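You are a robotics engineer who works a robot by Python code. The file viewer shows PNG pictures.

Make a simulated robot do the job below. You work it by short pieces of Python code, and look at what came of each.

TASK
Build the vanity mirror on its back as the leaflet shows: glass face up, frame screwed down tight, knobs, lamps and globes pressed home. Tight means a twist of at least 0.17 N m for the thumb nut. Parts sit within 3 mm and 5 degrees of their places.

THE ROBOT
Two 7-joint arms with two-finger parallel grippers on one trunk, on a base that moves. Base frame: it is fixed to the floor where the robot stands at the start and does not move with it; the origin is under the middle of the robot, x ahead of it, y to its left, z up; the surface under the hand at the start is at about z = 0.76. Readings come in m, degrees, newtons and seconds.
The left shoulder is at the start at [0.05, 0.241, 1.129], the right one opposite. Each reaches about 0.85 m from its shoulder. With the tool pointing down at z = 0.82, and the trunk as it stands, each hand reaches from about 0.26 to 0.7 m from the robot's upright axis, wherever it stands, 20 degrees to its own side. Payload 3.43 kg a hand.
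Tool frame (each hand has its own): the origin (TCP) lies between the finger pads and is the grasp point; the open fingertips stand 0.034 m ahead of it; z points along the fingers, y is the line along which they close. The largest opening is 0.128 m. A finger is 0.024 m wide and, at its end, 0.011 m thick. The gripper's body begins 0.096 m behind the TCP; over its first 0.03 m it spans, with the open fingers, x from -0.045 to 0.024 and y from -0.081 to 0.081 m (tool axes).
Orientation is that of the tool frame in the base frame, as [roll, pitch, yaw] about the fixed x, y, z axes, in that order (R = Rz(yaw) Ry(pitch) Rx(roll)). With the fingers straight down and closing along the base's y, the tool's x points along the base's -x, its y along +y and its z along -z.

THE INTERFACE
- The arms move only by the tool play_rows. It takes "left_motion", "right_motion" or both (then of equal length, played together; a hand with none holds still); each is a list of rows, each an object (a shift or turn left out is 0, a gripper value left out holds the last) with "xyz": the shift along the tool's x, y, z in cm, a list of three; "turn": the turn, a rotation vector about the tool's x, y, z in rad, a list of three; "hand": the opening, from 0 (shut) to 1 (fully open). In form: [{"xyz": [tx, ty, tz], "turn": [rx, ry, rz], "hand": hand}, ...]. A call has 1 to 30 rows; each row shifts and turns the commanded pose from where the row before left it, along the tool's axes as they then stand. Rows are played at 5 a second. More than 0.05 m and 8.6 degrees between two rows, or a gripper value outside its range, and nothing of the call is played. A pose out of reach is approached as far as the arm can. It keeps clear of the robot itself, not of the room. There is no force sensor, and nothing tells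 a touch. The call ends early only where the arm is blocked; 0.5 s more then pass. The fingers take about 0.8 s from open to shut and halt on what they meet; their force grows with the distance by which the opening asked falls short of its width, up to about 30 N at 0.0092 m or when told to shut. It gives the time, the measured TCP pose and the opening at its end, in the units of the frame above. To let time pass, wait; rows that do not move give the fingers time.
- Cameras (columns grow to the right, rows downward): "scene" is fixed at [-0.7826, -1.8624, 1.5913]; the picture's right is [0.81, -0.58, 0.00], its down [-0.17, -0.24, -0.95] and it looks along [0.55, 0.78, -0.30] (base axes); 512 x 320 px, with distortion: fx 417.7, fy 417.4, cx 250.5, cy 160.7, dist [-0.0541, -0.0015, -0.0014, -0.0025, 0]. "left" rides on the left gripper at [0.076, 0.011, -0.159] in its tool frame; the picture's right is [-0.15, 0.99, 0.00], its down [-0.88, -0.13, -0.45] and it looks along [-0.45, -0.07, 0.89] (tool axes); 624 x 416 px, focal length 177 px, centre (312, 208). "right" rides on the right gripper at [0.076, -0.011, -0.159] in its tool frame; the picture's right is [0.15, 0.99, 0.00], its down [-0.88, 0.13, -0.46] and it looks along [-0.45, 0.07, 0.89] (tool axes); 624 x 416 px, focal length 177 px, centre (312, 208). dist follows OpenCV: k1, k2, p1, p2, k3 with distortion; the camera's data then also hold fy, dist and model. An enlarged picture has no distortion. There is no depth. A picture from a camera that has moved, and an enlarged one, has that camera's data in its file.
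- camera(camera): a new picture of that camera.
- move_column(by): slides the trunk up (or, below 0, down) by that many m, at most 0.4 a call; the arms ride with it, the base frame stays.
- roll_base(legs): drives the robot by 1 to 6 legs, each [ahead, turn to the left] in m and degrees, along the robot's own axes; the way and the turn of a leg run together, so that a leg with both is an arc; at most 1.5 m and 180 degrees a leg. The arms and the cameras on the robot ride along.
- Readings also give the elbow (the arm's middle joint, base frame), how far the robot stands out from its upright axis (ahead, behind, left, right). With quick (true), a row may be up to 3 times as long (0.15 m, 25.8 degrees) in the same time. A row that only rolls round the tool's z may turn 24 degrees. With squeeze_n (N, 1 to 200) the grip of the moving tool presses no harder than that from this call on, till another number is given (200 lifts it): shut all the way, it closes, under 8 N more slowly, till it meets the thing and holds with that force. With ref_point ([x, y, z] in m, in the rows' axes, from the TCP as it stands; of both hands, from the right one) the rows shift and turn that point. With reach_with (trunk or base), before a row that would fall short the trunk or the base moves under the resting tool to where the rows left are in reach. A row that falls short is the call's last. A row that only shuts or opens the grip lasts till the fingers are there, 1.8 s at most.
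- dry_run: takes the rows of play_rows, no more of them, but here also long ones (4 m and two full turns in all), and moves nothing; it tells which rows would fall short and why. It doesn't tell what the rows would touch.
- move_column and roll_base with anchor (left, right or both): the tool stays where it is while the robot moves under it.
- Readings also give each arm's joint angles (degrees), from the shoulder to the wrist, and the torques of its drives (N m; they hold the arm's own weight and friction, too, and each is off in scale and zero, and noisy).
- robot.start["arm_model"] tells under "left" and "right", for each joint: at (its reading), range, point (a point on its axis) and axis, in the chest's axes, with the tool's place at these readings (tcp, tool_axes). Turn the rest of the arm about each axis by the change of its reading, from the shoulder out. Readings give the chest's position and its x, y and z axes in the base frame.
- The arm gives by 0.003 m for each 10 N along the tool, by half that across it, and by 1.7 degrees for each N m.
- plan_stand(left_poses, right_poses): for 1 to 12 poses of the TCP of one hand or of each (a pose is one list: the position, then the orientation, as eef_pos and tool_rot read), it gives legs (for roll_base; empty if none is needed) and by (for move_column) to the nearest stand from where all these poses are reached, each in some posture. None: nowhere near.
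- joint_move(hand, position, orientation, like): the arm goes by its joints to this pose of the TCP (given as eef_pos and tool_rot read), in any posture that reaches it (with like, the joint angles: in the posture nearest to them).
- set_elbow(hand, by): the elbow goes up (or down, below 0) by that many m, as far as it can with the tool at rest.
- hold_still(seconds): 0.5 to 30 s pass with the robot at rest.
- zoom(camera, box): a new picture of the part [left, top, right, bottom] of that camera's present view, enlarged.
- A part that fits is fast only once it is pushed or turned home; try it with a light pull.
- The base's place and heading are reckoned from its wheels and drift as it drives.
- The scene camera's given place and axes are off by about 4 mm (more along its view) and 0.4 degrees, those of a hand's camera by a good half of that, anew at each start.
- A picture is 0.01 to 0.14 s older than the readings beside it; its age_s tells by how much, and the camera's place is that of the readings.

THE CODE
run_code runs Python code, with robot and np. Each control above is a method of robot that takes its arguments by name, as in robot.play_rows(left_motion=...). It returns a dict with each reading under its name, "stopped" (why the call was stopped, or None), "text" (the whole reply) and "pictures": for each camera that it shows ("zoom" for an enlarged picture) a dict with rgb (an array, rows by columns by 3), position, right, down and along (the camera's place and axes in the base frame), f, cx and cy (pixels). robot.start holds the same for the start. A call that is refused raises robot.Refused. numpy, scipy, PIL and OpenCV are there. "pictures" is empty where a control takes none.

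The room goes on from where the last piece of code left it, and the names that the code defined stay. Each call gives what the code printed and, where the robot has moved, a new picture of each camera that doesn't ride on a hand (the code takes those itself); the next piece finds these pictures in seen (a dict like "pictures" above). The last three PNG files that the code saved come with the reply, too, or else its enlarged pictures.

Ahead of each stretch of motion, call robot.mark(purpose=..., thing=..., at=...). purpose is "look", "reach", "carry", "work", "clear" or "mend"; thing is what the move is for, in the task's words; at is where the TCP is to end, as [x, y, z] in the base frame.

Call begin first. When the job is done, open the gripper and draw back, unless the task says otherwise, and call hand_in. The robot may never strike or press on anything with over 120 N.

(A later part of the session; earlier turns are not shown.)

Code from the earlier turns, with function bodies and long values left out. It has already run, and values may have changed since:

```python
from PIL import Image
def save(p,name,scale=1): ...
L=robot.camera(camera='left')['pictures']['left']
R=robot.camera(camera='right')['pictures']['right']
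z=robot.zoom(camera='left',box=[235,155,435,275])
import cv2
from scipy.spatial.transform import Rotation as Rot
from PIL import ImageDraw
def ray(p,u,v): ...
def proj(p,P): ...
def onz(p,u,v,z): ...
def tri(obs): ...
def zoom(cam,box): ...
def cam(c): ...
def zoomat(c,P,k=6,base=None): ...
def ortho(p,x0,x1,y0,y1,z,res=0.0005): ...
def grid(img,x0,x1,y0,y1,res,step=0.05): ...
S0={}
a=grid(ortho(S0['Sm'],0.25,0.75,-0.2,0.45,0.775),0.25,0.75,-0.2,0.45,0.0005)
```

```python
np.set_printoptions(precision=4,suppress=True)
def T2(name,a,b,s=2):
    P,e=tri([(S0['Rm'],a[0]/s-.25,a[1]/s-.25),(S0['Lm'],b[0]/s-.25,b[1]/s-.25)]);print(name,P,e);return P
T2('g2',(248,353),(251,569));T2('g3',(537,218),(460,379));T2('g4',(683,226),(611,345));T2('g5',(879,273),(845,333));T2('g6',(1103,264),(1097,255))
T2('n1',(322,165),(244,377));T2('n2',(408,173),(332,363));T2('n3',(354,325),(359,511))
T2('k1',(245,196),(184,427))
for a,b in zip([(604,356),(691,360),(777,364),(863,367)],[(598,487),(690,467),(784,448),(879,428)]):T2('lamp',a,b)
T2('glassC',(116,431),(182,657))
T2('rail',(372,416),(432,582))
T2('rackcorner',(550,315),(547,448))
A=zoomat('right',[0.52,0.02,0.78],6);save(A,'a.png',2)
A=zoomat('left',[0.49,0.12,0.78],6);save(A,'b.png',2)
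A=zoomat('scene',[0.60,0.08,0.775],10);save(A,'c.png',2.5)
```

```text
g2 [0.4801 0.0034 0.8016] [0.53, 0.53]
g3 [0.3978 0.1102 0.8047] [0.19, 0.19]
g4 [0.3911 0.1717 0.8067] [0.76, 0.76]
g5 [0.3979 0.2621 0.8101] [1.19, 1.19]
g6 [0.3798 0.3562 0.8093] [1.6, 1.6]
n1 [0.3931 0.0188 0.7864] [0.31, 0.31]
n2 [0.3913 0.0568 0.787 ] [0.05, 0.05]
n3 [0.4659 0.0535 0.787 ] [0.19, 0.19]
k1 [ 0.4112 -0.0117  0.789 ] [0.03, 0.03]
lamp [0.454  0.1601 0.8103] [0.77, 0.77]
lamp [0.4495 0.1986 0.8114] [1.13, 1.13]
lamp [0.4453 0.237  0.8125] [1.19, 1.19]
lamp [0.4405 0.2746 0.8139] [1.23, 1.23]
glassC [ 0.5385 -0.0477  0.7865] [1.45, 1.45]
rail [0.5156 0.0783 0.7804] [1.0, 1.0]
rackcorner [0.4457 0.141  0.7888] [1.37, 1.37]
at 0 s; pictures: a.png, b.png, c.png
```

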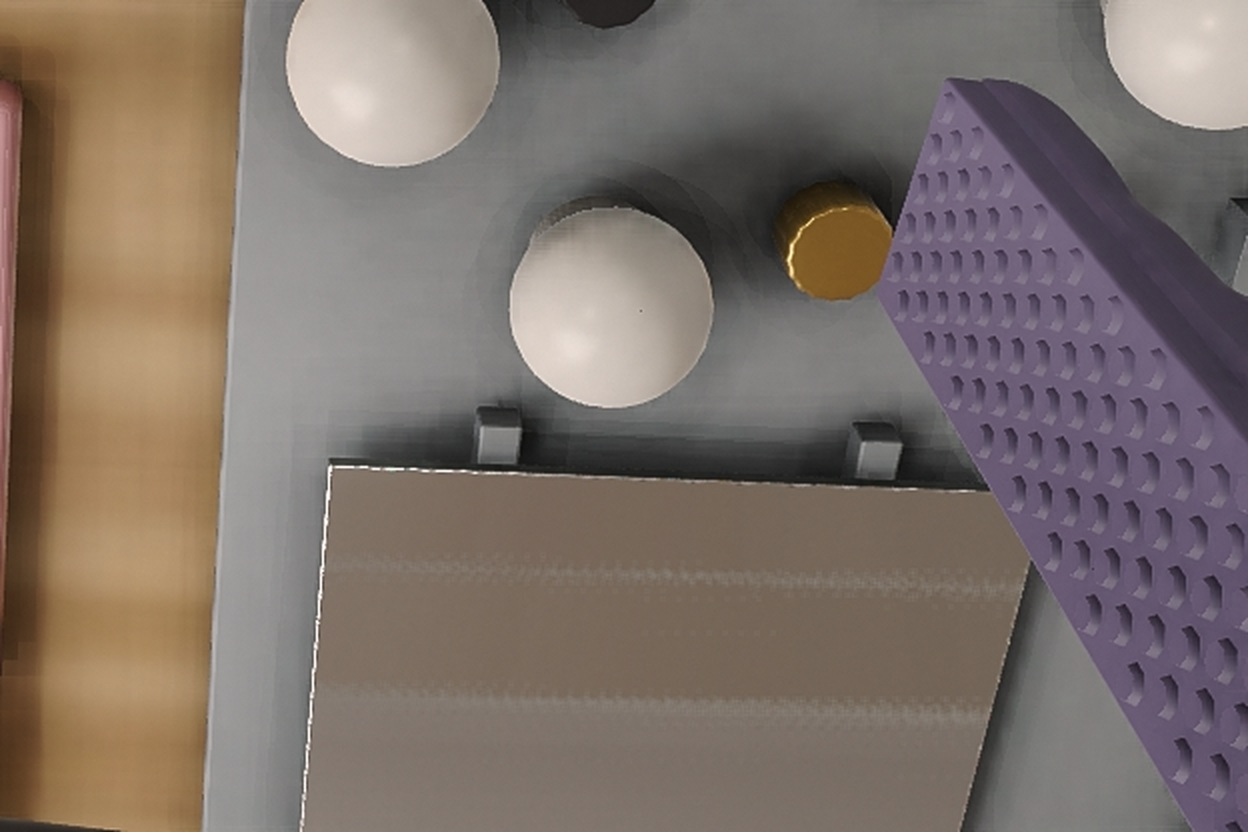

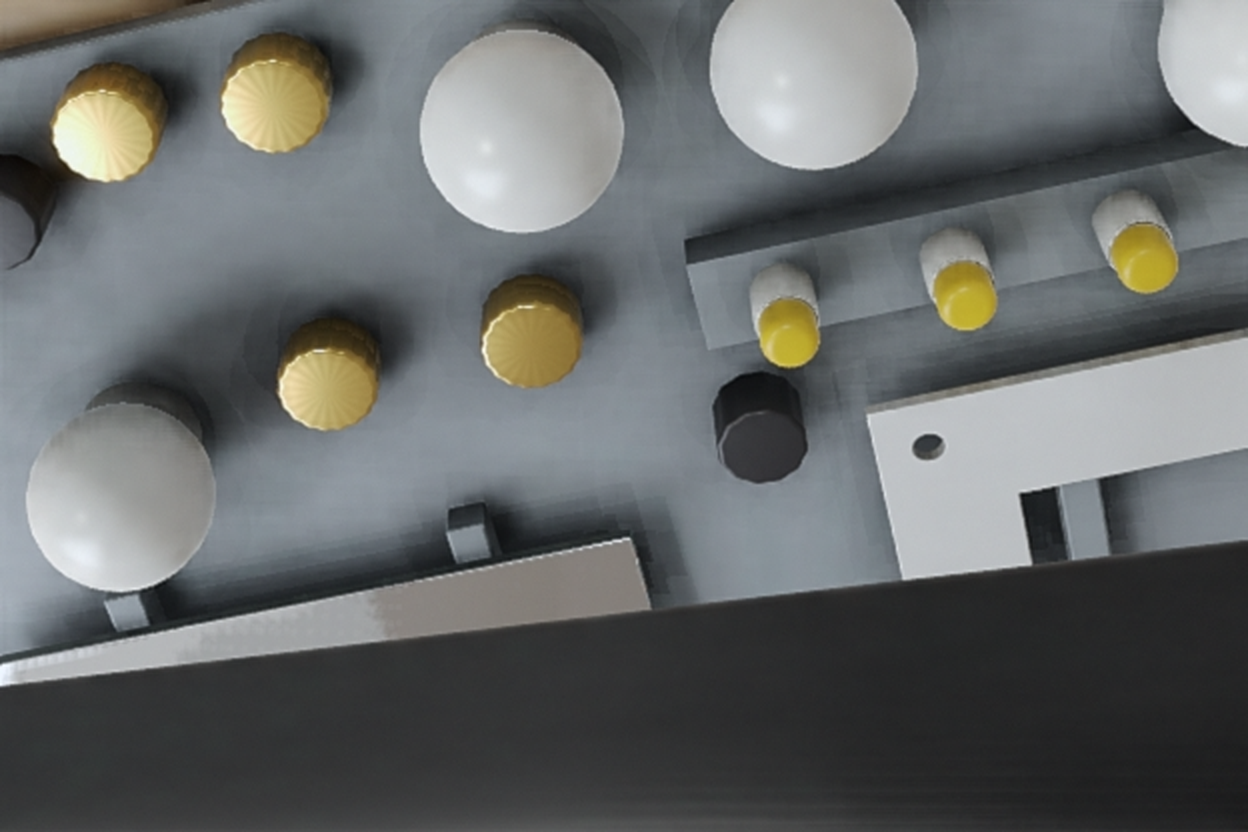

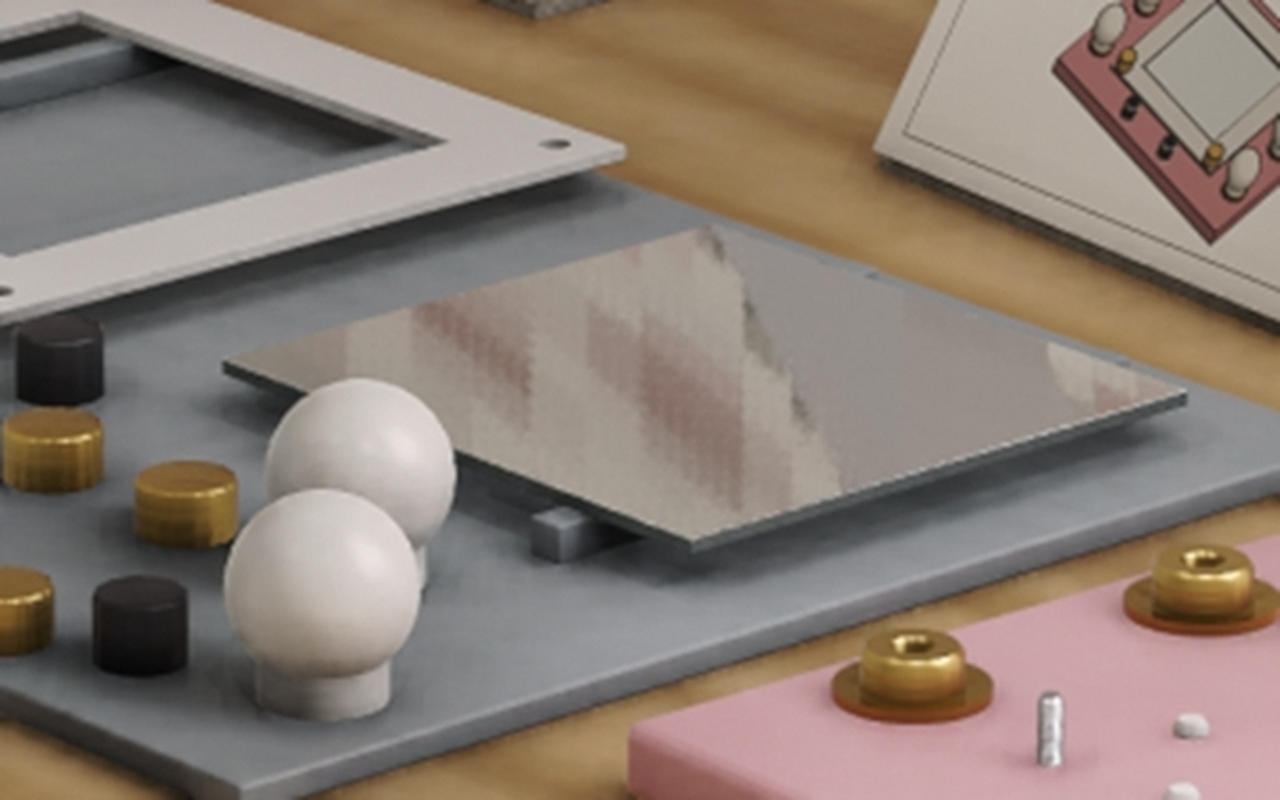

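```python
from scipy.optimize import least_squares
Sg=A
Sm=S0['Sm']
def px(a,s): return (a[0]+.5)/s-.5,(a[1]+.5)/s-.5
# correspondences in Sm (display scale 2.5)
cor=[((714,527),(0.4801,0.0034,0.8016)),((380,492),(0.3978,0.1102,0.8047)),((281,452),(0.3911,0.1717,0.8067)),((180,387),(0.3979,0.2621,0.8101)),
((497,596),(0.3931,0.0188,0.7864)),((438,567),(0.3913,0.0568,0.787)),((609,531),(0.4659,0.0535,0.787)),((581,600),(0.4112,-0.0117,0.789)),
((434,409),(0.454,0.1601,0.8103)),((373,386),(0.4495,0.1986,0.8114)),((314,363),(0.4453,0.237,0.8125)),((256,341),(0.4405,0.2746,0.8139)),((914,568),(0.5385,-0.0477,0.7865))]
for a,P in cor: print(np.round(proj(Sm,P)-px(a,2.5),2))
def adj(p,w,t=np.zeros(3)):
    q=dict(p);R=Rot.from_rotvec(w).as_matrix()
    for k in('right','down','along'):q[k]=R@np.array(p[k])
    q['position']=np.array(p['position'])+t
    return q
def f(x):
    q=adj(Sm,x[:3],x[3:]);return np.r_[np.concatenate([proj(q,P)-px(a,2.5) for a,P in cor]),x[:3]/0.007,x[3:]/0.004]
r=least_squares(f,np.zeros(6));print(r.x,np.round(r.fun,2));SCX=r.x
def sc(p): return adj(p,SCX[:3],SCX[3:])
for z in(0.782,0.786):
    G=np.array([onz(sc(Sg),*px(a,2.5),z) for a in[(223,363),(710,227),(1186,392),(694,540)]]);print(G,np.linalg.norm(G-np.roll(G,1,0),axis=1))
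for z in(0.784,0.788):
    G=np.array([onz(sc(Sm),*px(a,2.5),z) for a in[(178,311),(556,220),(875,333),(492,436)]]);print(G,np.linalg.norm(G-np.roll(G,1,0),axis=1))
    G=np.array([onz(sc(Sm),*px(a,2.5),z) for a in[(220,311),(552,231),(833,329),(496,418)]]);print(G,np.linalg.norm(G-np.roll(G,1,0),axis=1))
    G=np.array([onz(sc(Sm),*px(a,2.5),z) for a in[(284,313),(547,250),(767,327),(503,396)]]);print(G,np.linalg.norm(G-np.roll(G,1,0),axis=1))
```

```text
[11.84  1.46]
[12.35 -1.1 ]
[13.35 -2.35]
[13.86 -4.01]
[12.6  2.6]
[13.08  2.8 ]
[12.46  2.97]
[12.99  3.65]
[12.96  2.73]
[13.19  1.87]
[13.45  1.2 ]
[13.67  0.35]
[13.27  2.84]
[ 0.0063  0.0096 -0.0088 -0.0001 -0.0025 -0.0016] [-0.94 -1.13 -0.61 -1.83  0.17 -2.5   0.34 -3.55  0.22  1.14  0.56  1.69
 -0.25  0.98  0.62  1.7  -0.36  1.77 -0.25  1.27 -0.12  0.94 -0.02  0.43
  0.68 -0.89  0.9   1.37 -1.26 -0.02 -0.61 -0.41]
[[ 0.5289  0.1314  0.782 ]
 [ 0.6851  0.1448  0.782 ]
 [ 0.6993 -0.0284  0.782 ]
 [ 0.544  -0.0409  0.782 ]] [0.173  0.1568 0.1737 0.1557]
[[ 0.5224  0.1215  0.786 ]
 [ 0.6779  0.1348  0.786 ]
 [ 0.6919 -0.0375  0.786 ]
 [ 0.5375 -0.05    0.786 ]] [0.1721 0.156  0.1729 0.155 ]
[[0.4835 0.4157 0.784 ]
 [0.6878 0.4307 0.784 ]
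 [0.7023 0.2049 0.784 ]
 [0.4989 0.1884 0.784 ]] [0.2279 0.2049 0.2263 0.204 ]
[[0.4978 0.4045 0.784 ]
 [0.6769 0.4172 0.784 ]
 [0.6915 0.2205 0.784 ]
 [0.5127 0.207  0.784 ]] [0.1981 0.1795 0.1973 0.1792]
[[0.5182 0.3849 0.784 ]
 [0.659  0.3938 0.784 ]
 [0.6709 0.2402 0.784 ]
 [0.5306 0.2296 0.784 ]] [0.1558 0.1411 0.1541 0.1407]
[[0.4772 0.4044 0.788 ]
 [0.6805 0.4193 0.788 ]
 [0.6949 0.1946 0.788 ]
 [0.4926 0.1782 0.788 ]] [0.2267 0.2039 0.2252 0.203 ]
[[0.4915 0.3932 0.788 ]
 [0.6696 0.4059 0.788 ]
 [0.6841 0.2102 0.788 ]
 [0.5063 0.1967 0.788 ]] [0.1971 0.1786 0.1963 0.1784]
[[0.5117 0.3737 0.788 ]
 [0.6518 0.3826 0.788 ]
 [0.6637 0.2297 0.788 ]
 [0.5241 0.2192 0.788 ]] [0.155  0.1404 0.1534 0.14  ]
at 0 s; pictures: none, as the robot has not moved
```

```python
def RT(rpy): return Rot.from_euler('xyz',rpy,degrees=True).as_matrix()
st=robot.start
def pose(s,h): return np.array(s[h+'_eef_pos']),RT(s[h+'_tool_rot'])
r=robot.camera(camera='left');print(r.keys());print(r['text'])
tiles=[]
FT={}
for h in('left','right'):
    p,Rm=pose(st,h);b=cam(h)
    print(h,Rm.T@(b['position']-p),Rm.T@b['right'],Rm.T@b['down'],Rm.T@b['along'])
    for sy in(-1,1):
        z=zoomat(h,p+Rm@np.array([0,sy*0.064,0.02]),6,b);FT[h,sy]=z
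        im=Image.fromarray(z['rgb']);d=ImageDraw.Draw(im)
        for sx in(-1,1):
            for zz in(0.034,0.024,0.014,0.0):
                u,v=proj(z,p+Rm@np.array([sx*0.012,sy*0.064,zz]));d.ellipse([u-1.5,v-1.5,u+1.5,v+1.5],fill=(255,0,0))
        tiles.append(np.array(im))
Image.fromarray(np.vstack([np.hstack(tiles[:2]),np.hstack(tiles[2:])])).save('a.png')
z=zoomat('scene',np.array(st['right_eef_pos']),8);save(z,'b.png',2)
z=zoom('scene',[110,150,310,320]);save(z,'c.png',2)
```

```text
dict_keys(['stopped', 'text', 'taken', 'pictures'])
taken
left [ 0.0746  0.0107 -0.1583] [-0.1457  0.9893  0.0013] [-0.8817 -0.1293 -0.4537] [-0.4485 -0.0673  0.8912]
right [ 0.0772 -0.0109 -0.1609] [ 0.1488  0.9889 -0.0002] [-0.8801  0.1324 -0.4558] [-0.4507  0.0679  0.8901]
at 0 s; pictures: a.png, b.png, c.png
```

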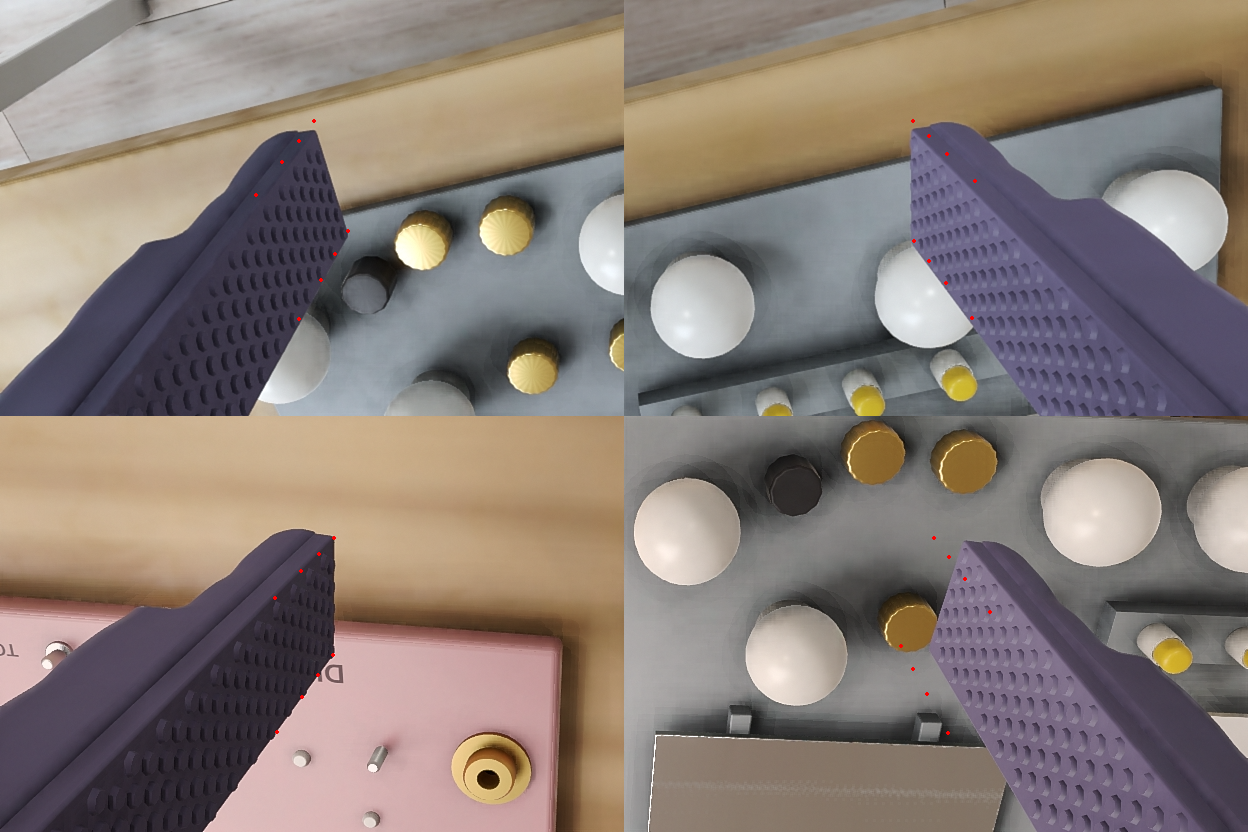

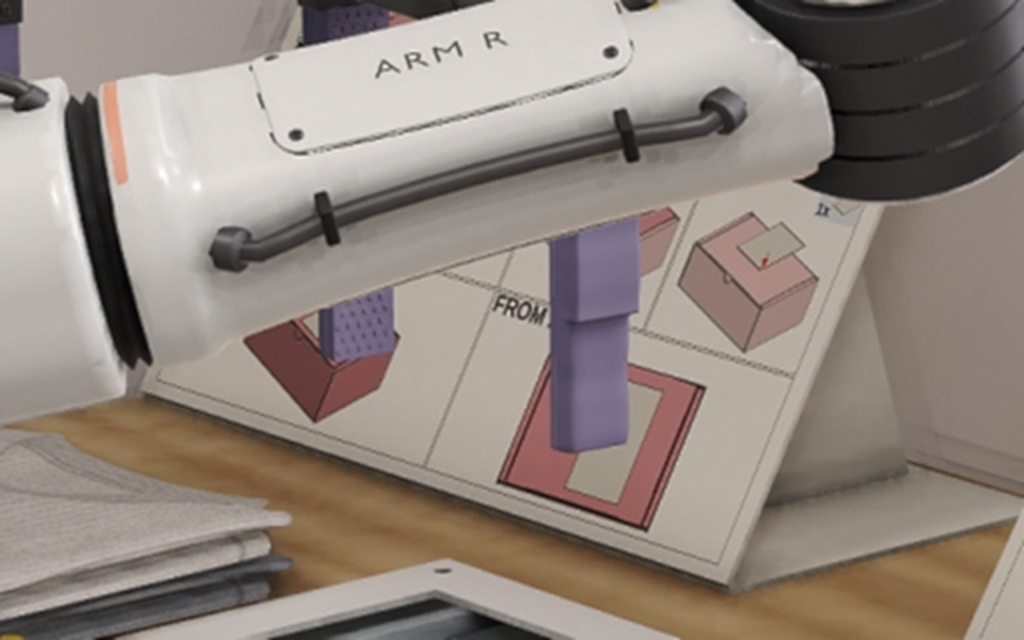

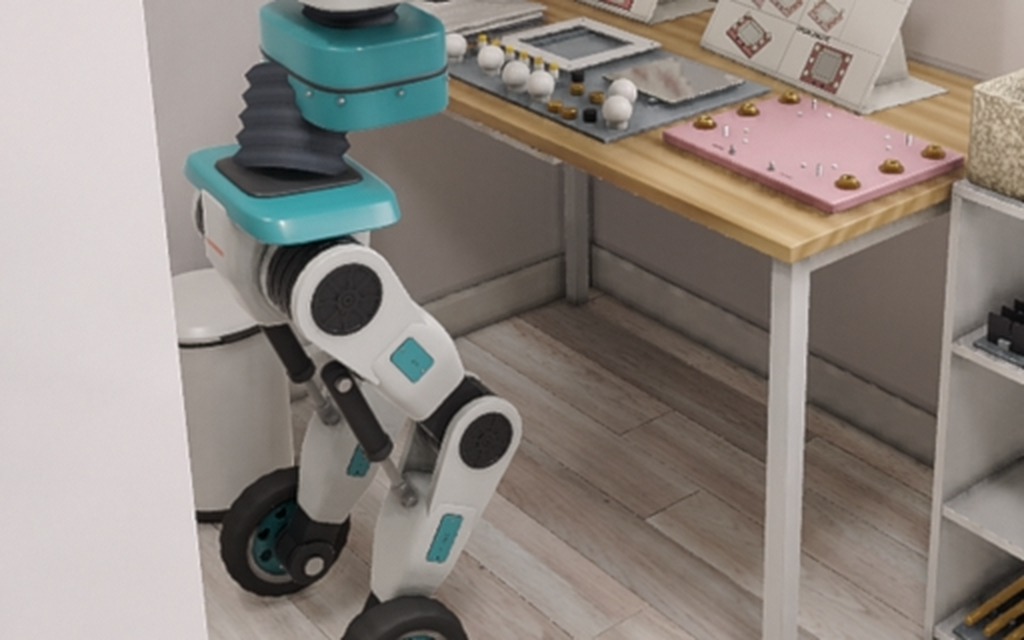

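```python
def crop(p,c,half=40,k=8,marks=(),step=10):
    u0=int(round(c[0]))-half;v0=int(round(c[1]))-half
    M=np.array([[k,0,-u0*k+(k-1)/2],[0,k,-v0*k+(k-1)/2]],float)
    im=Image.fromarray(cv2.warpAffine(p['rgb'],M,(2*half*k,2*half*k),flags=cv2.INTER_CUBIC));d=ImageDraw.Draw(im)
    for u in range((u0//step+1)*step,u0+2*half,step):
        x=(u-u0)*k+(k-1)/2;d.line([(x,0),(x,8)],fill=(255,0,0));d.text((x+2,8),str(u),fill=(255,0,0))
    for v in range((v0//step+1)*step,v0+2*half,step):
        y=(v-v0)*k+(k-1)/2;d.line([(0,y),(8,y)],fill=(255,0,0));d.text((10,y-4),str(v),fill=(255,0,0))
    for u,v in marks:
        x=(u-u0)*k+(k-1)/2;y=(v-v0)*k+(k-1)/2
        d.line([(x-5,y),(x+5,y)],fill=(0,255,0));d.line([(x,y-5),(x,y+5)],fill=(0,255,0))
    return np.array(im)
def sheet(tiles,n,name):
    while len(tiles)%n: tiles=tiles+[np.zeros_like(tiles[0])]
    Image.fromarray(np.vstack([np.hstack(tiles[i:i+n]) for i in range(0,len(tiles),n)])).save(name)
FC={('left',-1):[(315,130),(347,231)],('left',1):[(287,129),(287,240)],('right',-1):[(334,121),(333,237)],('right',1):[(342,124),(307,234)]}
sheet([crop(FT[k],c,20,8,[c]) for k in FC for c in FC[k]],4,'a.png')
```

```text
at 0 s; pictures: a.png
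```

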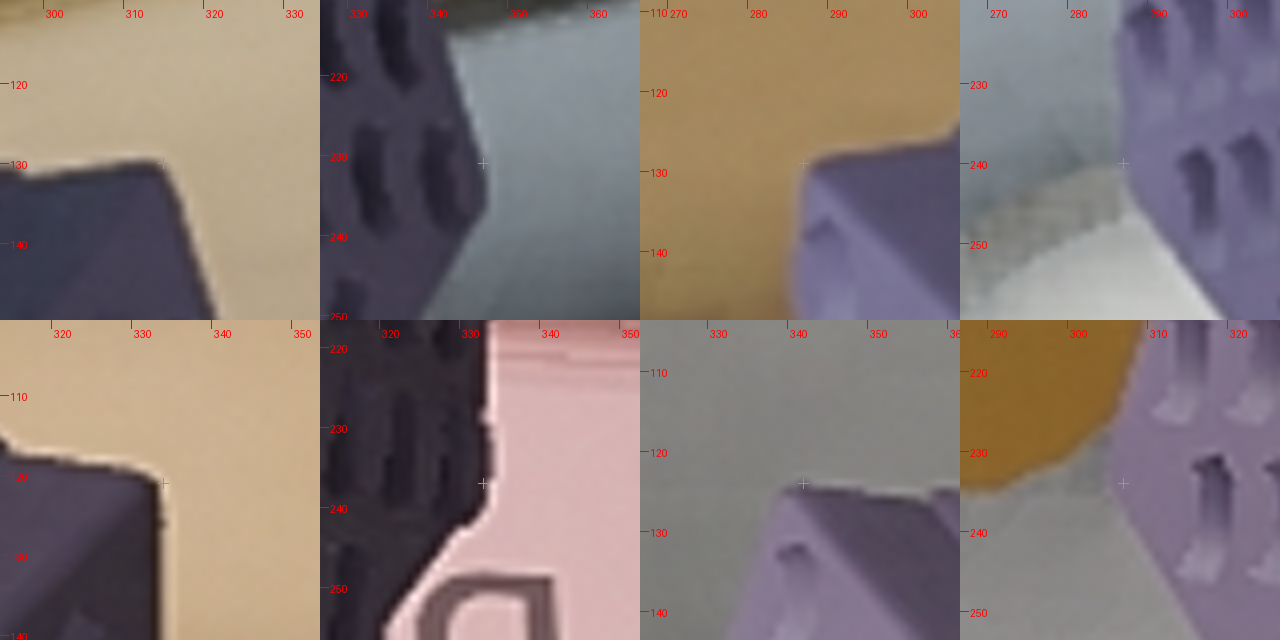

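```python
FC={('left',-1):[(314.6,129.2),(348,235.5)],('left',1):[(287,129.2),(287,242.5)],('right',-1):[(333.6,120),(333.8,239)],('right',1):[(339.3,124.3),(304.7,233.5)]}
NOM={}
for h,s in(('left',1),('right',-1)):
    p,Rm=pose(st,h);b=st_c=cam(h)
    C=np.stack([Rm.T@b[k] for k in('right','down','along')],1);U,_,Vt=np.linalg.svd(C);NOM[h]=(np.array([0.076,0.011*s,-0.159]),U@Vt)
def toolcam(p,h,x):
    t,C=NOM[h];C2=C@Rot.from_rotvec(x[:3]).as_matrix()
    return dict(position=t+C@x[3:6],right=C2[:,0],down=C2[:,1],along=C2[:,2],f=p['f'],cx=p['cx'],cy=p['cy'])
for h in('left','right'):
    op=st[h+'_opening']
    def f(x):
        r=[]
        for sy in(-1,1):
            q=toolcam(FT[h,sy],h,x)
            for sx,c in zip((1,-1),FC[h,sy]): r+=list((proj(q,[sx*x[6],sy*op/2,0.034])-c)/0.5)
        return np.r_[r,x[:3]/0.004,x[3:6]/[0.0025,0.0025,0.005]]
    r=least_squares(f,np.r_[np.zeros(6),0.012]);print(h,r.x,np.round(r.fun,2))
AM=st['arm_model']
def fk(h,q):
    m=AM[h];R=np.eye(3);t=np.zeros(3);pts=[]
    for i in range(7):
        Ri=Rot.from_rotvec(np.array(m['axis'][i])/np.linalg.norm(m['axis'][i])*np.radians(q[i]-m['at'][i])).as_matrix();c=np.array(m['point'][i])
        pts.append(R@c+t)
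        t=R@(c-Ri@c)+t;R=R@Ri
    return R@np.array(m['tcp'])+t,R@np.array(m['tool_axes']).T,np.array(pts)
for h in('left','right'):
    P=np.array(AM[h]['point']);print(np.linalg.norm(P[3]-P[1]),np.linalg.norm(P[5]-P[3]))
    print([round(float(np.linalg.norm(fk(h,AM[h]['at'][:3]+[e]+AM[h]['at'][4:])[2][5]-P[1])),3) for e in(2,10,20,30,40,60,90,144)])
# chest front and desk edge
for uv in[(300,190),(450,160),(200,180)]: print([onz(L,uv[0]/2,uv[1]/2,z) for z in(0.84,0.9)])
print('desk',onz(R,273/2,271/2,0.76),onz(R,600/2,284/2,0.76),onz(L,1167/2,208/2,0.76),onz(L,197/2,449/2,0.76))
Sz=zoom('scene',[130,130,230,200]);save(Sz,'a.png',2)
```

```text
left [-0.0007  0.0023  0.0023 -0.0004 -0.0002  0.0005  0.0115] [ 0.62  0.92 -0.65 -1.09 -0.62 -1.02  0.65  1.18 -0.17  0.57  0.56 -0.15
 -0.07  0.1 ]
right [ 0.0006 -0.0031  0.0004 -0.0019 -0.0011  0.0069  0.0116] [ 0.94  0.29 -1.   -0.06  0.61 -0.11 -0.66 -0.15  0.14 -0.78  0.09 -0.75
 -0.42  1.38]
0.3106078073712894 0.30064588804771636
[0.611, 0.611, 0.608, 0.6, 0.587, 0.548, 0.46, 0.227]
0.3106757312697598 0.30069479543217903
[0.611, 0.611, 0.608, 0.6, 0.587, 0.548, 0.46, 0.227]
[array([ 0.1221, -0.122 ,  0.84  ]), array([ 0.1346, -0.0768,  0.9   ])]
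[array([0.1207, 0.0133, 0.84  ]), array([0.1334, 0.0359, 0.9   ])]
[array([ 0.103 , -0.2021,  0.84  ]), array([ 0.1187, -0.1435,  0.9   ])]
desk [ 0.3807 -0.5137  0.76  ] [ 0.3391 -0.1296  0.76  ] [0.2558 0.7263 0.76  ] [ 0.3815 -0.5107  0.76  ]
at 0 s; pictures: a.png
```

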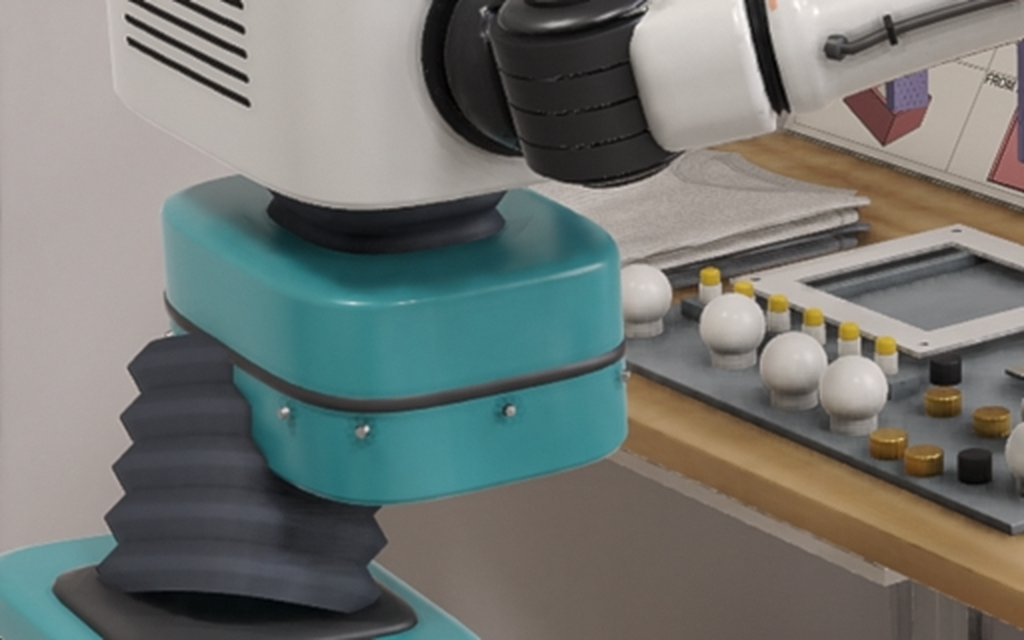

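```python
def hc(p,h,x):  # corrected hand camera
    q=dict(p);C=np.stack([p['right'],p['down'],p['along']],1);C2=C@Rot.from_rotvec(x[:3]).as_matrix()
    q['position']=np.array(p['position'])+C@x[3:6];q['right'],q['down'],q['along']=C2.T;return q
DX={'left':np.array([-0.0007,0.0023,0.0023,-0.0004,-0.0002,0.0005]),'right':np.array([0.0006,-0.0031,0.0004,-0.0019,-0.0011,0.0069])}
Sb=S0['Sb']
save(Sb,'a.png',2.5)
Rp=hc(S0['Rp'],'right',DX['right'])
for n,a in dict(sockNL=(987,374),sockML=(987,555),sockNR=(211,320),studNL=(855,360),studNR=(339,324),tone=(479,241)).items(): print(n,onz(Rp,*px(a,2),0.79))
for n,a in dict(pegA=(770,351),pegB=(851,423),cNL=(1069,222),cNR=(120,162)).items(): print(n,onz(Rp,*px(a,2),0.777))
sS=sc(S0['Sb'])
```

```text
sockNL [ 0.5241 -0.1572  0.79  ]
sockML [ 0.6106 -0.1513  0.79  ]
sockNR [ 0.5429 -0.4489  0.79  ]
studNL [ 0.5252 -0.2078  0.79  ]
studNR [ 0.5377 -0.4013  0.79  ]
tone [ 0.4952 -0.3448  0.79  ]
pegA [ 0.5335 -0.2441  0.777 ]
pegB [ 0.5623 -0.2118  0.777 ]
cNL [ 0.4621 -0.1327  0.777 ]
cNR [ 0.4886 -0.4784  0.777 ]
at 0 s; pictures: a.png
```

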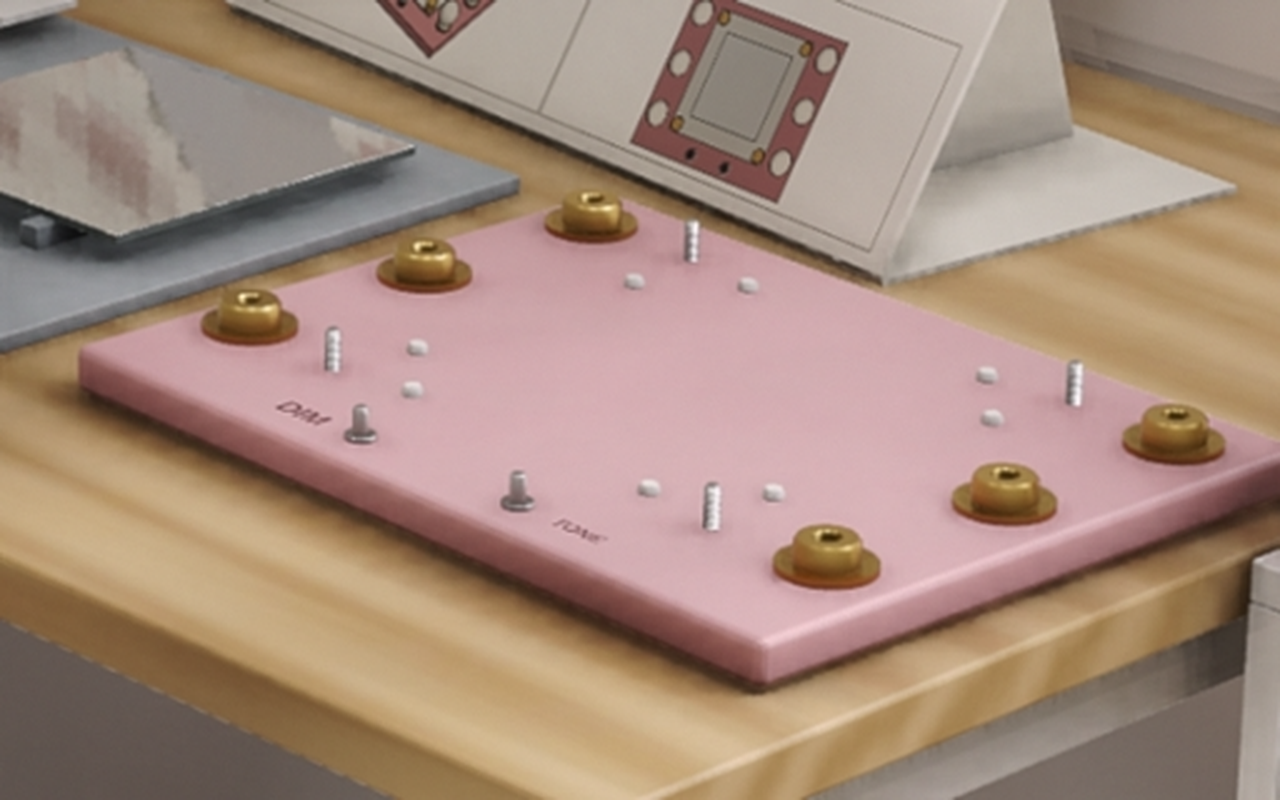

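```python
def Rz(a): return Rot.from_euler('z',a,degrees=True).as_matrix()
def Rx(a): return Rot.from_euler('x',a,degrees=True).as_matrix()
def Ry(a): return Rot.from_euler('y',a,degrees=True).as_matrix()
DOWN=np.diag([-1.,1,-1])
def down(yaw): return Rz(yaw)@DOWN
def rpy(R): return Rot.from_matrix(R).as_euler('xyz',degrees=True)
CMD={h:pose(st,h) for h in('left','right')}
def row(a,b,hand=None):
    r=dict(xyz=[float(v) for v in a[1].T@(b[0]-a[0])*100],turn=[float(v) for v in Rot.from_matrix(a[1].T@b[1]).as_rotvec()])
    if hand is not None:r['hand']=float(np.clip(hand,0,1))
    return r
def glasshold(c,yaw,h,half=0.086,op=0.03,tilt=15):
    s=1 if h=='left' else -1
    R=Rz(yaw)@Rx(-s*tilt)@DOWN
    tip=np.array(c)+Rz(yaw)@np.array([0,s*half,0])
    return tip-R@np.array([0,s*op/2,0.034]),R
def hyp(P,stand):
    x,y,hd=stand;return Rz(-hd)@(P[0]-np.array([x,y,0])),Rz(-hd)@P[1]
B=(0.1285,-0.017,-15)
seq={h:[CMD[h]]+[hyp(glasshold(c,yw,h),B) for c,yw in[((0.61,0.045,0.85),5),((0.61,0.045,0.78),5),((0.61,0.045,0.83),5),((0.62,-0.3,0.83),4),((0.62,-0.3,0.777),4)]] for h in CMD}
print(glasshold((0.61,0.045,0.78),0,'left'))
rows={h:[row(a,b,0.03/0.128) for a,b in zip(seq[h],seq[h][1:])] for h in seq}
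r=robot.dry_run(left_motion=rows['left'],right_motion=rows['right']);print(r)
```

```text
(array([0.61  , 0.1253, 0.8167]), array([[-1.    ,  0.    ,  0.    ],
       [ 0.    ,  0.9659, -0.2588],
       [ 0.    , -0.2588, -0.9659]]))
{'stopped': None, 'text': 'right hand would fall short: row 5 (row 5: joint 7 at its end (1 is at the shoulder); short by 0.033 m and 0.0 degrees; another posture of the arm reaches the last pose; with reach_with the robot looks for a place from which the rows are in reach)', 'right hand would fall short': 'row 5 (row 5: joint 7 at its end (1 is at the shoulder); short by 0.033 m and 0.0 degrees; another posture of the arm reaches the last pose; with reach_with the robot looks for a place from which the rows are in reach)', 'pictures': {}}
at 0 s; pictures: scene
```

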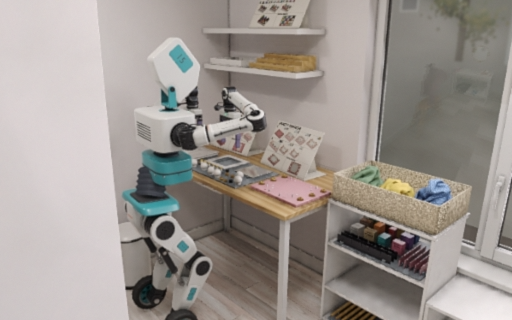

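```python
Zl=sc(zoom('scene',[255,115,330,185]))
bl=onz(Zl,*px((271,540),2.5),0.76);br=onz(Zl,*px((768,748),2.5),0.76);print(bl,br)
e=(br-bl)/np.linalg.norm(br-bl)
for b,a in((bl,(486,63)),(br,(1009,205))):
    o,d=ray(Zl,*px(a,2.5));print(o+d*((b-o)@e)/(d@e))
print('leaflet2 corner',onz(Zl,*px((118,473),2.5),0.76))
def glasshold(c,yaw,h,half=0.086,op=0.03,tilt=15):
    s=1 if h=='left' else -1
    R=Rz(yaw)@Rx(-s*tilt)@down(0 if h=='left' else 180)
    tip=np.array(c)+Rz(yaw)@np.array([0,s*half,0])
    return tip-R@np.array([0,op/2,0.034]),R
seq={h:[CMD[h]]+[hyp(glasshold(c,yw,h),B) for c,yw in[((0.61,0.045,0.85),5),((0.61,0.045,0.78),5),((0.61,0.045,0.83),5),((0.62,-0.3,0.83),4),((0.62,-0.3,0.777),4)]] for h in CMD}
mid={'right':(np.array([0.42,-0.1,0.98]),down(-90)),'left':(np.array([0.35,0.3,0.98]),down(0))}
for h in seq: seq[h].insert(1,mid[h])
rows={h:[row(a,b,0.03/0.128) for a,b in zip(seq[h],seq[h][1:])] for h in seq}
r=robot.dry_run(left_motion=rows['left'],right_motion=rows['right']);print(r)
```

```text
[0.7968 0.223  0.76  ] [ 0.7844 -0.2088  0.76  ]
[0.951  0.2186 1.0204]
[ 0.9362 -0.2132  1.0197]
leaflet2 corner [0.805  0.3869 0.76  ]
{'stopped': None, 'text': 'every row is in reach', 'every row is in reach': '', 'pictures': {}}
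at 0 s; pictures: scene, 037_zoom.png
```

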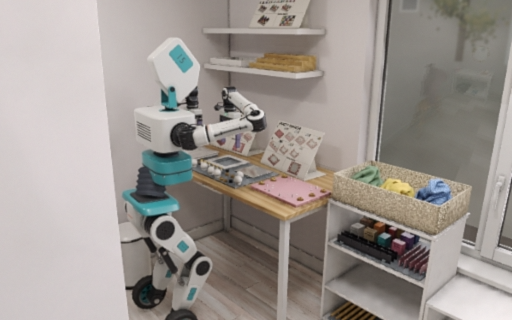

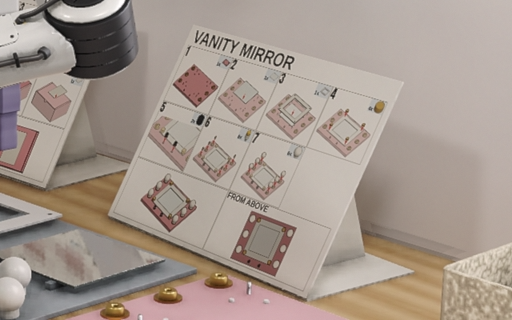

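```python
import time
robot.mark(purpose='reach',thing='glass',at=[0.61,0.045,0.82])
r=robot.roll_base(legs=[[0.13,-15]]);print(r['text']);st1=r
t=time.time()
L1=cam('left');R1=cam('right');print(time.time()-t)
save(L1,'l.png',2);save(R1,'r.png',2)
for h,b in(('left',L1),('right',R1)):
    p,Rm=pose(r,h);print(h,Rm.T@(b['position']-p),Rm.T@b['right'],Rm.T@b['down'],Rm.T@b['along'])
```

```text
time: 1.5
left_eef_pos: [0.4249, 0.0502, 1.0404]
left_tool_rot: [-180.0, -0.1, 165.5]
left_opening: 0.128
left_joint angles: [109.6, 41.7, -75.4, 131.9, -60.2, 99.8, -85.3]
left_joint torques: [8.53, -0.67, 7.28, -3.18, -0.04, -0.02, -0.09]
left_elbow: [0.5066, 0.3357, 1.2152]
right_eef_pos: [0.4512, -0.2025, 1.0514]
right_tool_rot: [179.9, 0.1, 165.4]
right_opening: 0.1279
right_joint angles: [103.7, 30.8, -74.6, 111.7, -70.1, 105.8, -94.6]
right_joint torques: [13.15, -0.79, 3.6, -1.63, 0.09, 0.0, -0.09]
right_elbow: [0.3402, -0.4647, 1.1987]
trunk travel left (down, up): [-0.3, 0.101]
robot x, y, heading: [0.1328, -0.0151, -14.4]
stands out: [0.405, 0.28, 0.498, 0.447]
chest position: [0.1287, -0.0166, 1.1279]
chest axes: [[0.9683, -0.2499, -0.0005], [0.2499, 0.9683, 0.0002], [0.0004, -0.0003, 1.0]]
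1.068464756011963
left [ 0.0754  0.01   -0.1584] [-0.1457  0.9893  0.0019] [-0.8803 -0.1288 -0.4565] [-0.4514 -0.0682  0.8897]
right [ 0.0762 -0.0104 -0.1598] [ 0.1463  0.9893 -0.0012] [-0.8814  0.1298 -0.4541] [-0.4491  0.0675  0.8909]
at 2 s; pictures: scene, l.png, r.png
```

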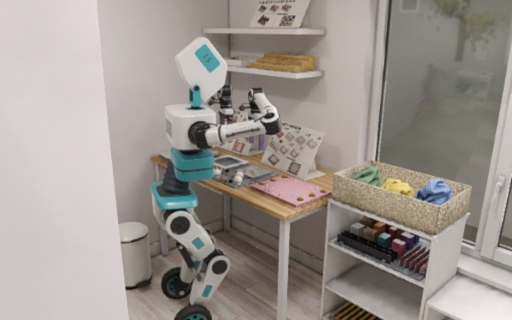

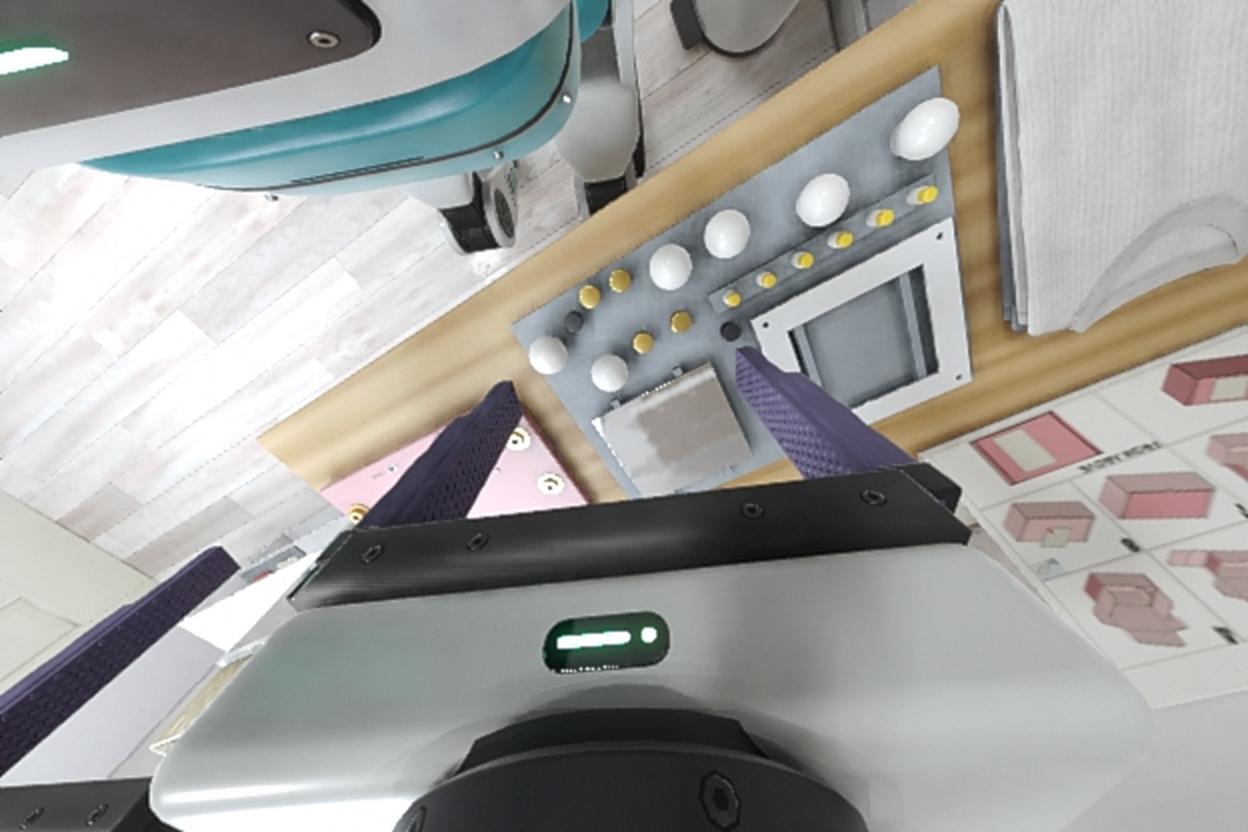

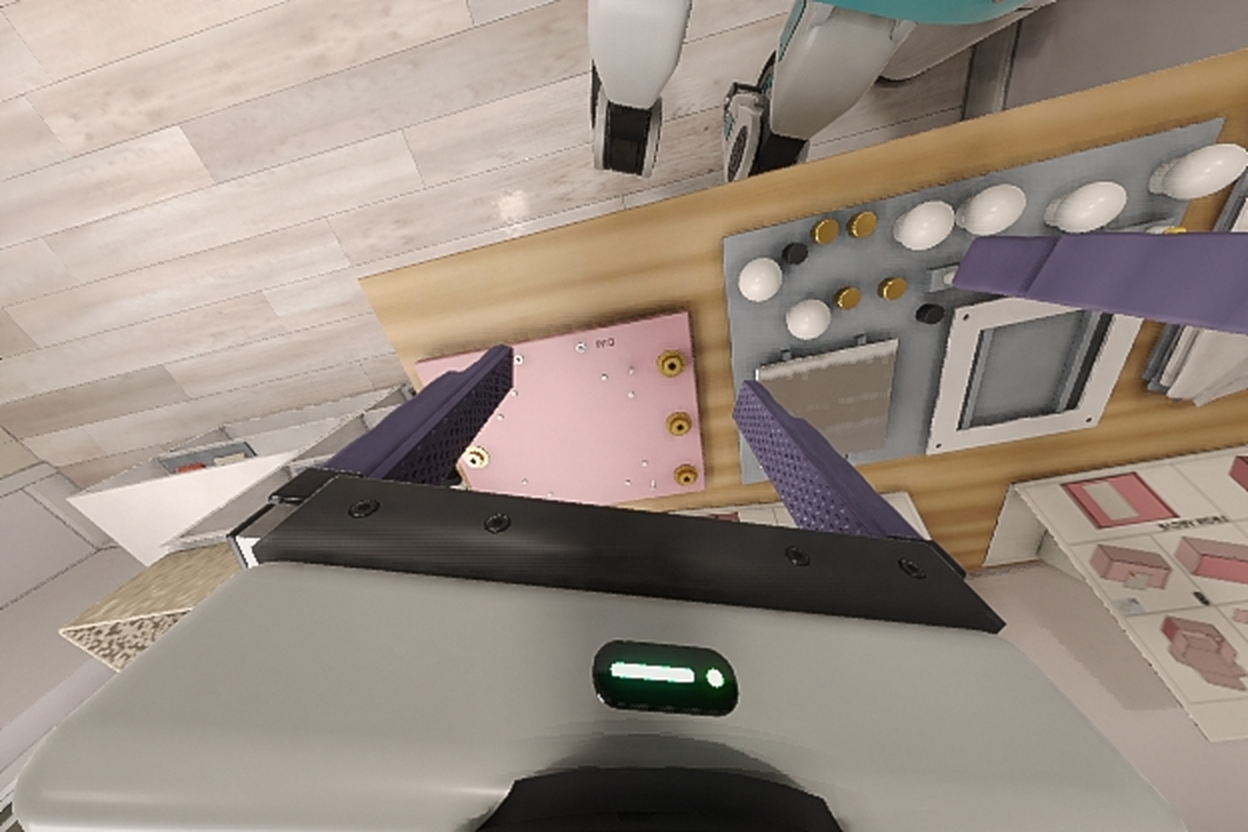

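```python
def CC(p): return np.stack([p['right'],p['down'],p['along']],1)
for a,b in((L,R),(L1,R1)): print(CC(a).T@(b['position']-a['position']),Rot.from_matrix(CC(a).T@CC(b)).as_rotvec(degrees=True))
for s in(st,st1):
    a=pose(s,'left');b=pose(s,'right');print(a[1].T@(b[0]-a[0]),Rot.from_matrix(a[1].T@b[1]).as_rotvec(degrees=True))
def mosaic(c,pts=None,box=None,k=6,margin=6):
    b=cam(c);H,W=b['rgb'].shape[:2]
    if box is None:
        uv=proj(b,np.array(pts));box=[*(uv.min(0)-margin),*(uv.max(0)+margin)]
    l,t,r_,bo=int(max(0,box[0])),int(max(0,box[1])),int(min(W,box[2]+1)),int(min(H,box[3]+1))
    w,h=W/k,H/k
    nx=int(np.ceil((r_-l)/(w-2)));ny=int(np.ceil((bo-t)/(h-2)))
    out=None
    for j in range(ny):
        for i in range(nx):
            x0=min(l+i*(w-2),W-w);y0=min(t+j*(h-2),H-h)
            z=zoom(c,[x0,y0,x0+w,y0+h])
            if out is None:
                out={kk:z[kk] for kk in z if kk!='rgb'}
                out['rgb']=np.zeros((int(ny*h*k),int(nx*w*k),3),np.uint8)
            s=out['f']/z['f']
            M=np.array([[s,0,out['cx']-s*z['cx']],[0,s,out['cy']-s*z['cy']]])
            sz=out['rgb'].shape[1::-1]
            im=cv2.warpAffine(z['rgb'],M,sz,flags=cv2.INTER_CUBIC,borderMode=cv2.BORDER_REPLICATE);m=cv2.warpAffine(np.ones((H,W),np.uint8),M,sz,flags=cv2.INTER_NEAREST)>0
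            out['rgb'][m]=im[m]
    out['cam']=c
    return out
t=time.time()
V={}
V['L1']=mosaic('left',box=[150,25,495,265]);V['R1']=mosaic('right',box=[200,55,623,255]);print(time.time()-t)
for k in V: print(V[k]['rgb'].shape,V[k]['f'],V[k]['cx'],V[k]['cy'])
save(V['L1'],'l.png',0.75);save(V['R1'],'r.png',0.6)
```

```text
[-0.243   0.1148  0.0448] [ -0.0461   7.7724 -14.8223]
[-0.2432  0.1158  0.0462] [ -0.0553   7.8494 -14.7351]
[-0.0882 -0.2367 -0.0097] [-0.0998  0.0998  0.2001]
[-0.0887 -0.2381 -0.0112] [-0.1    -0.2001  0.0998]
29.67331886291504
(1664, 2496, 3) 1062.7 972.0 1098.1
(1248, 3120, 3) 1062.7 672.0 918.1
at 2 s; pictures: l.png, r.png
```

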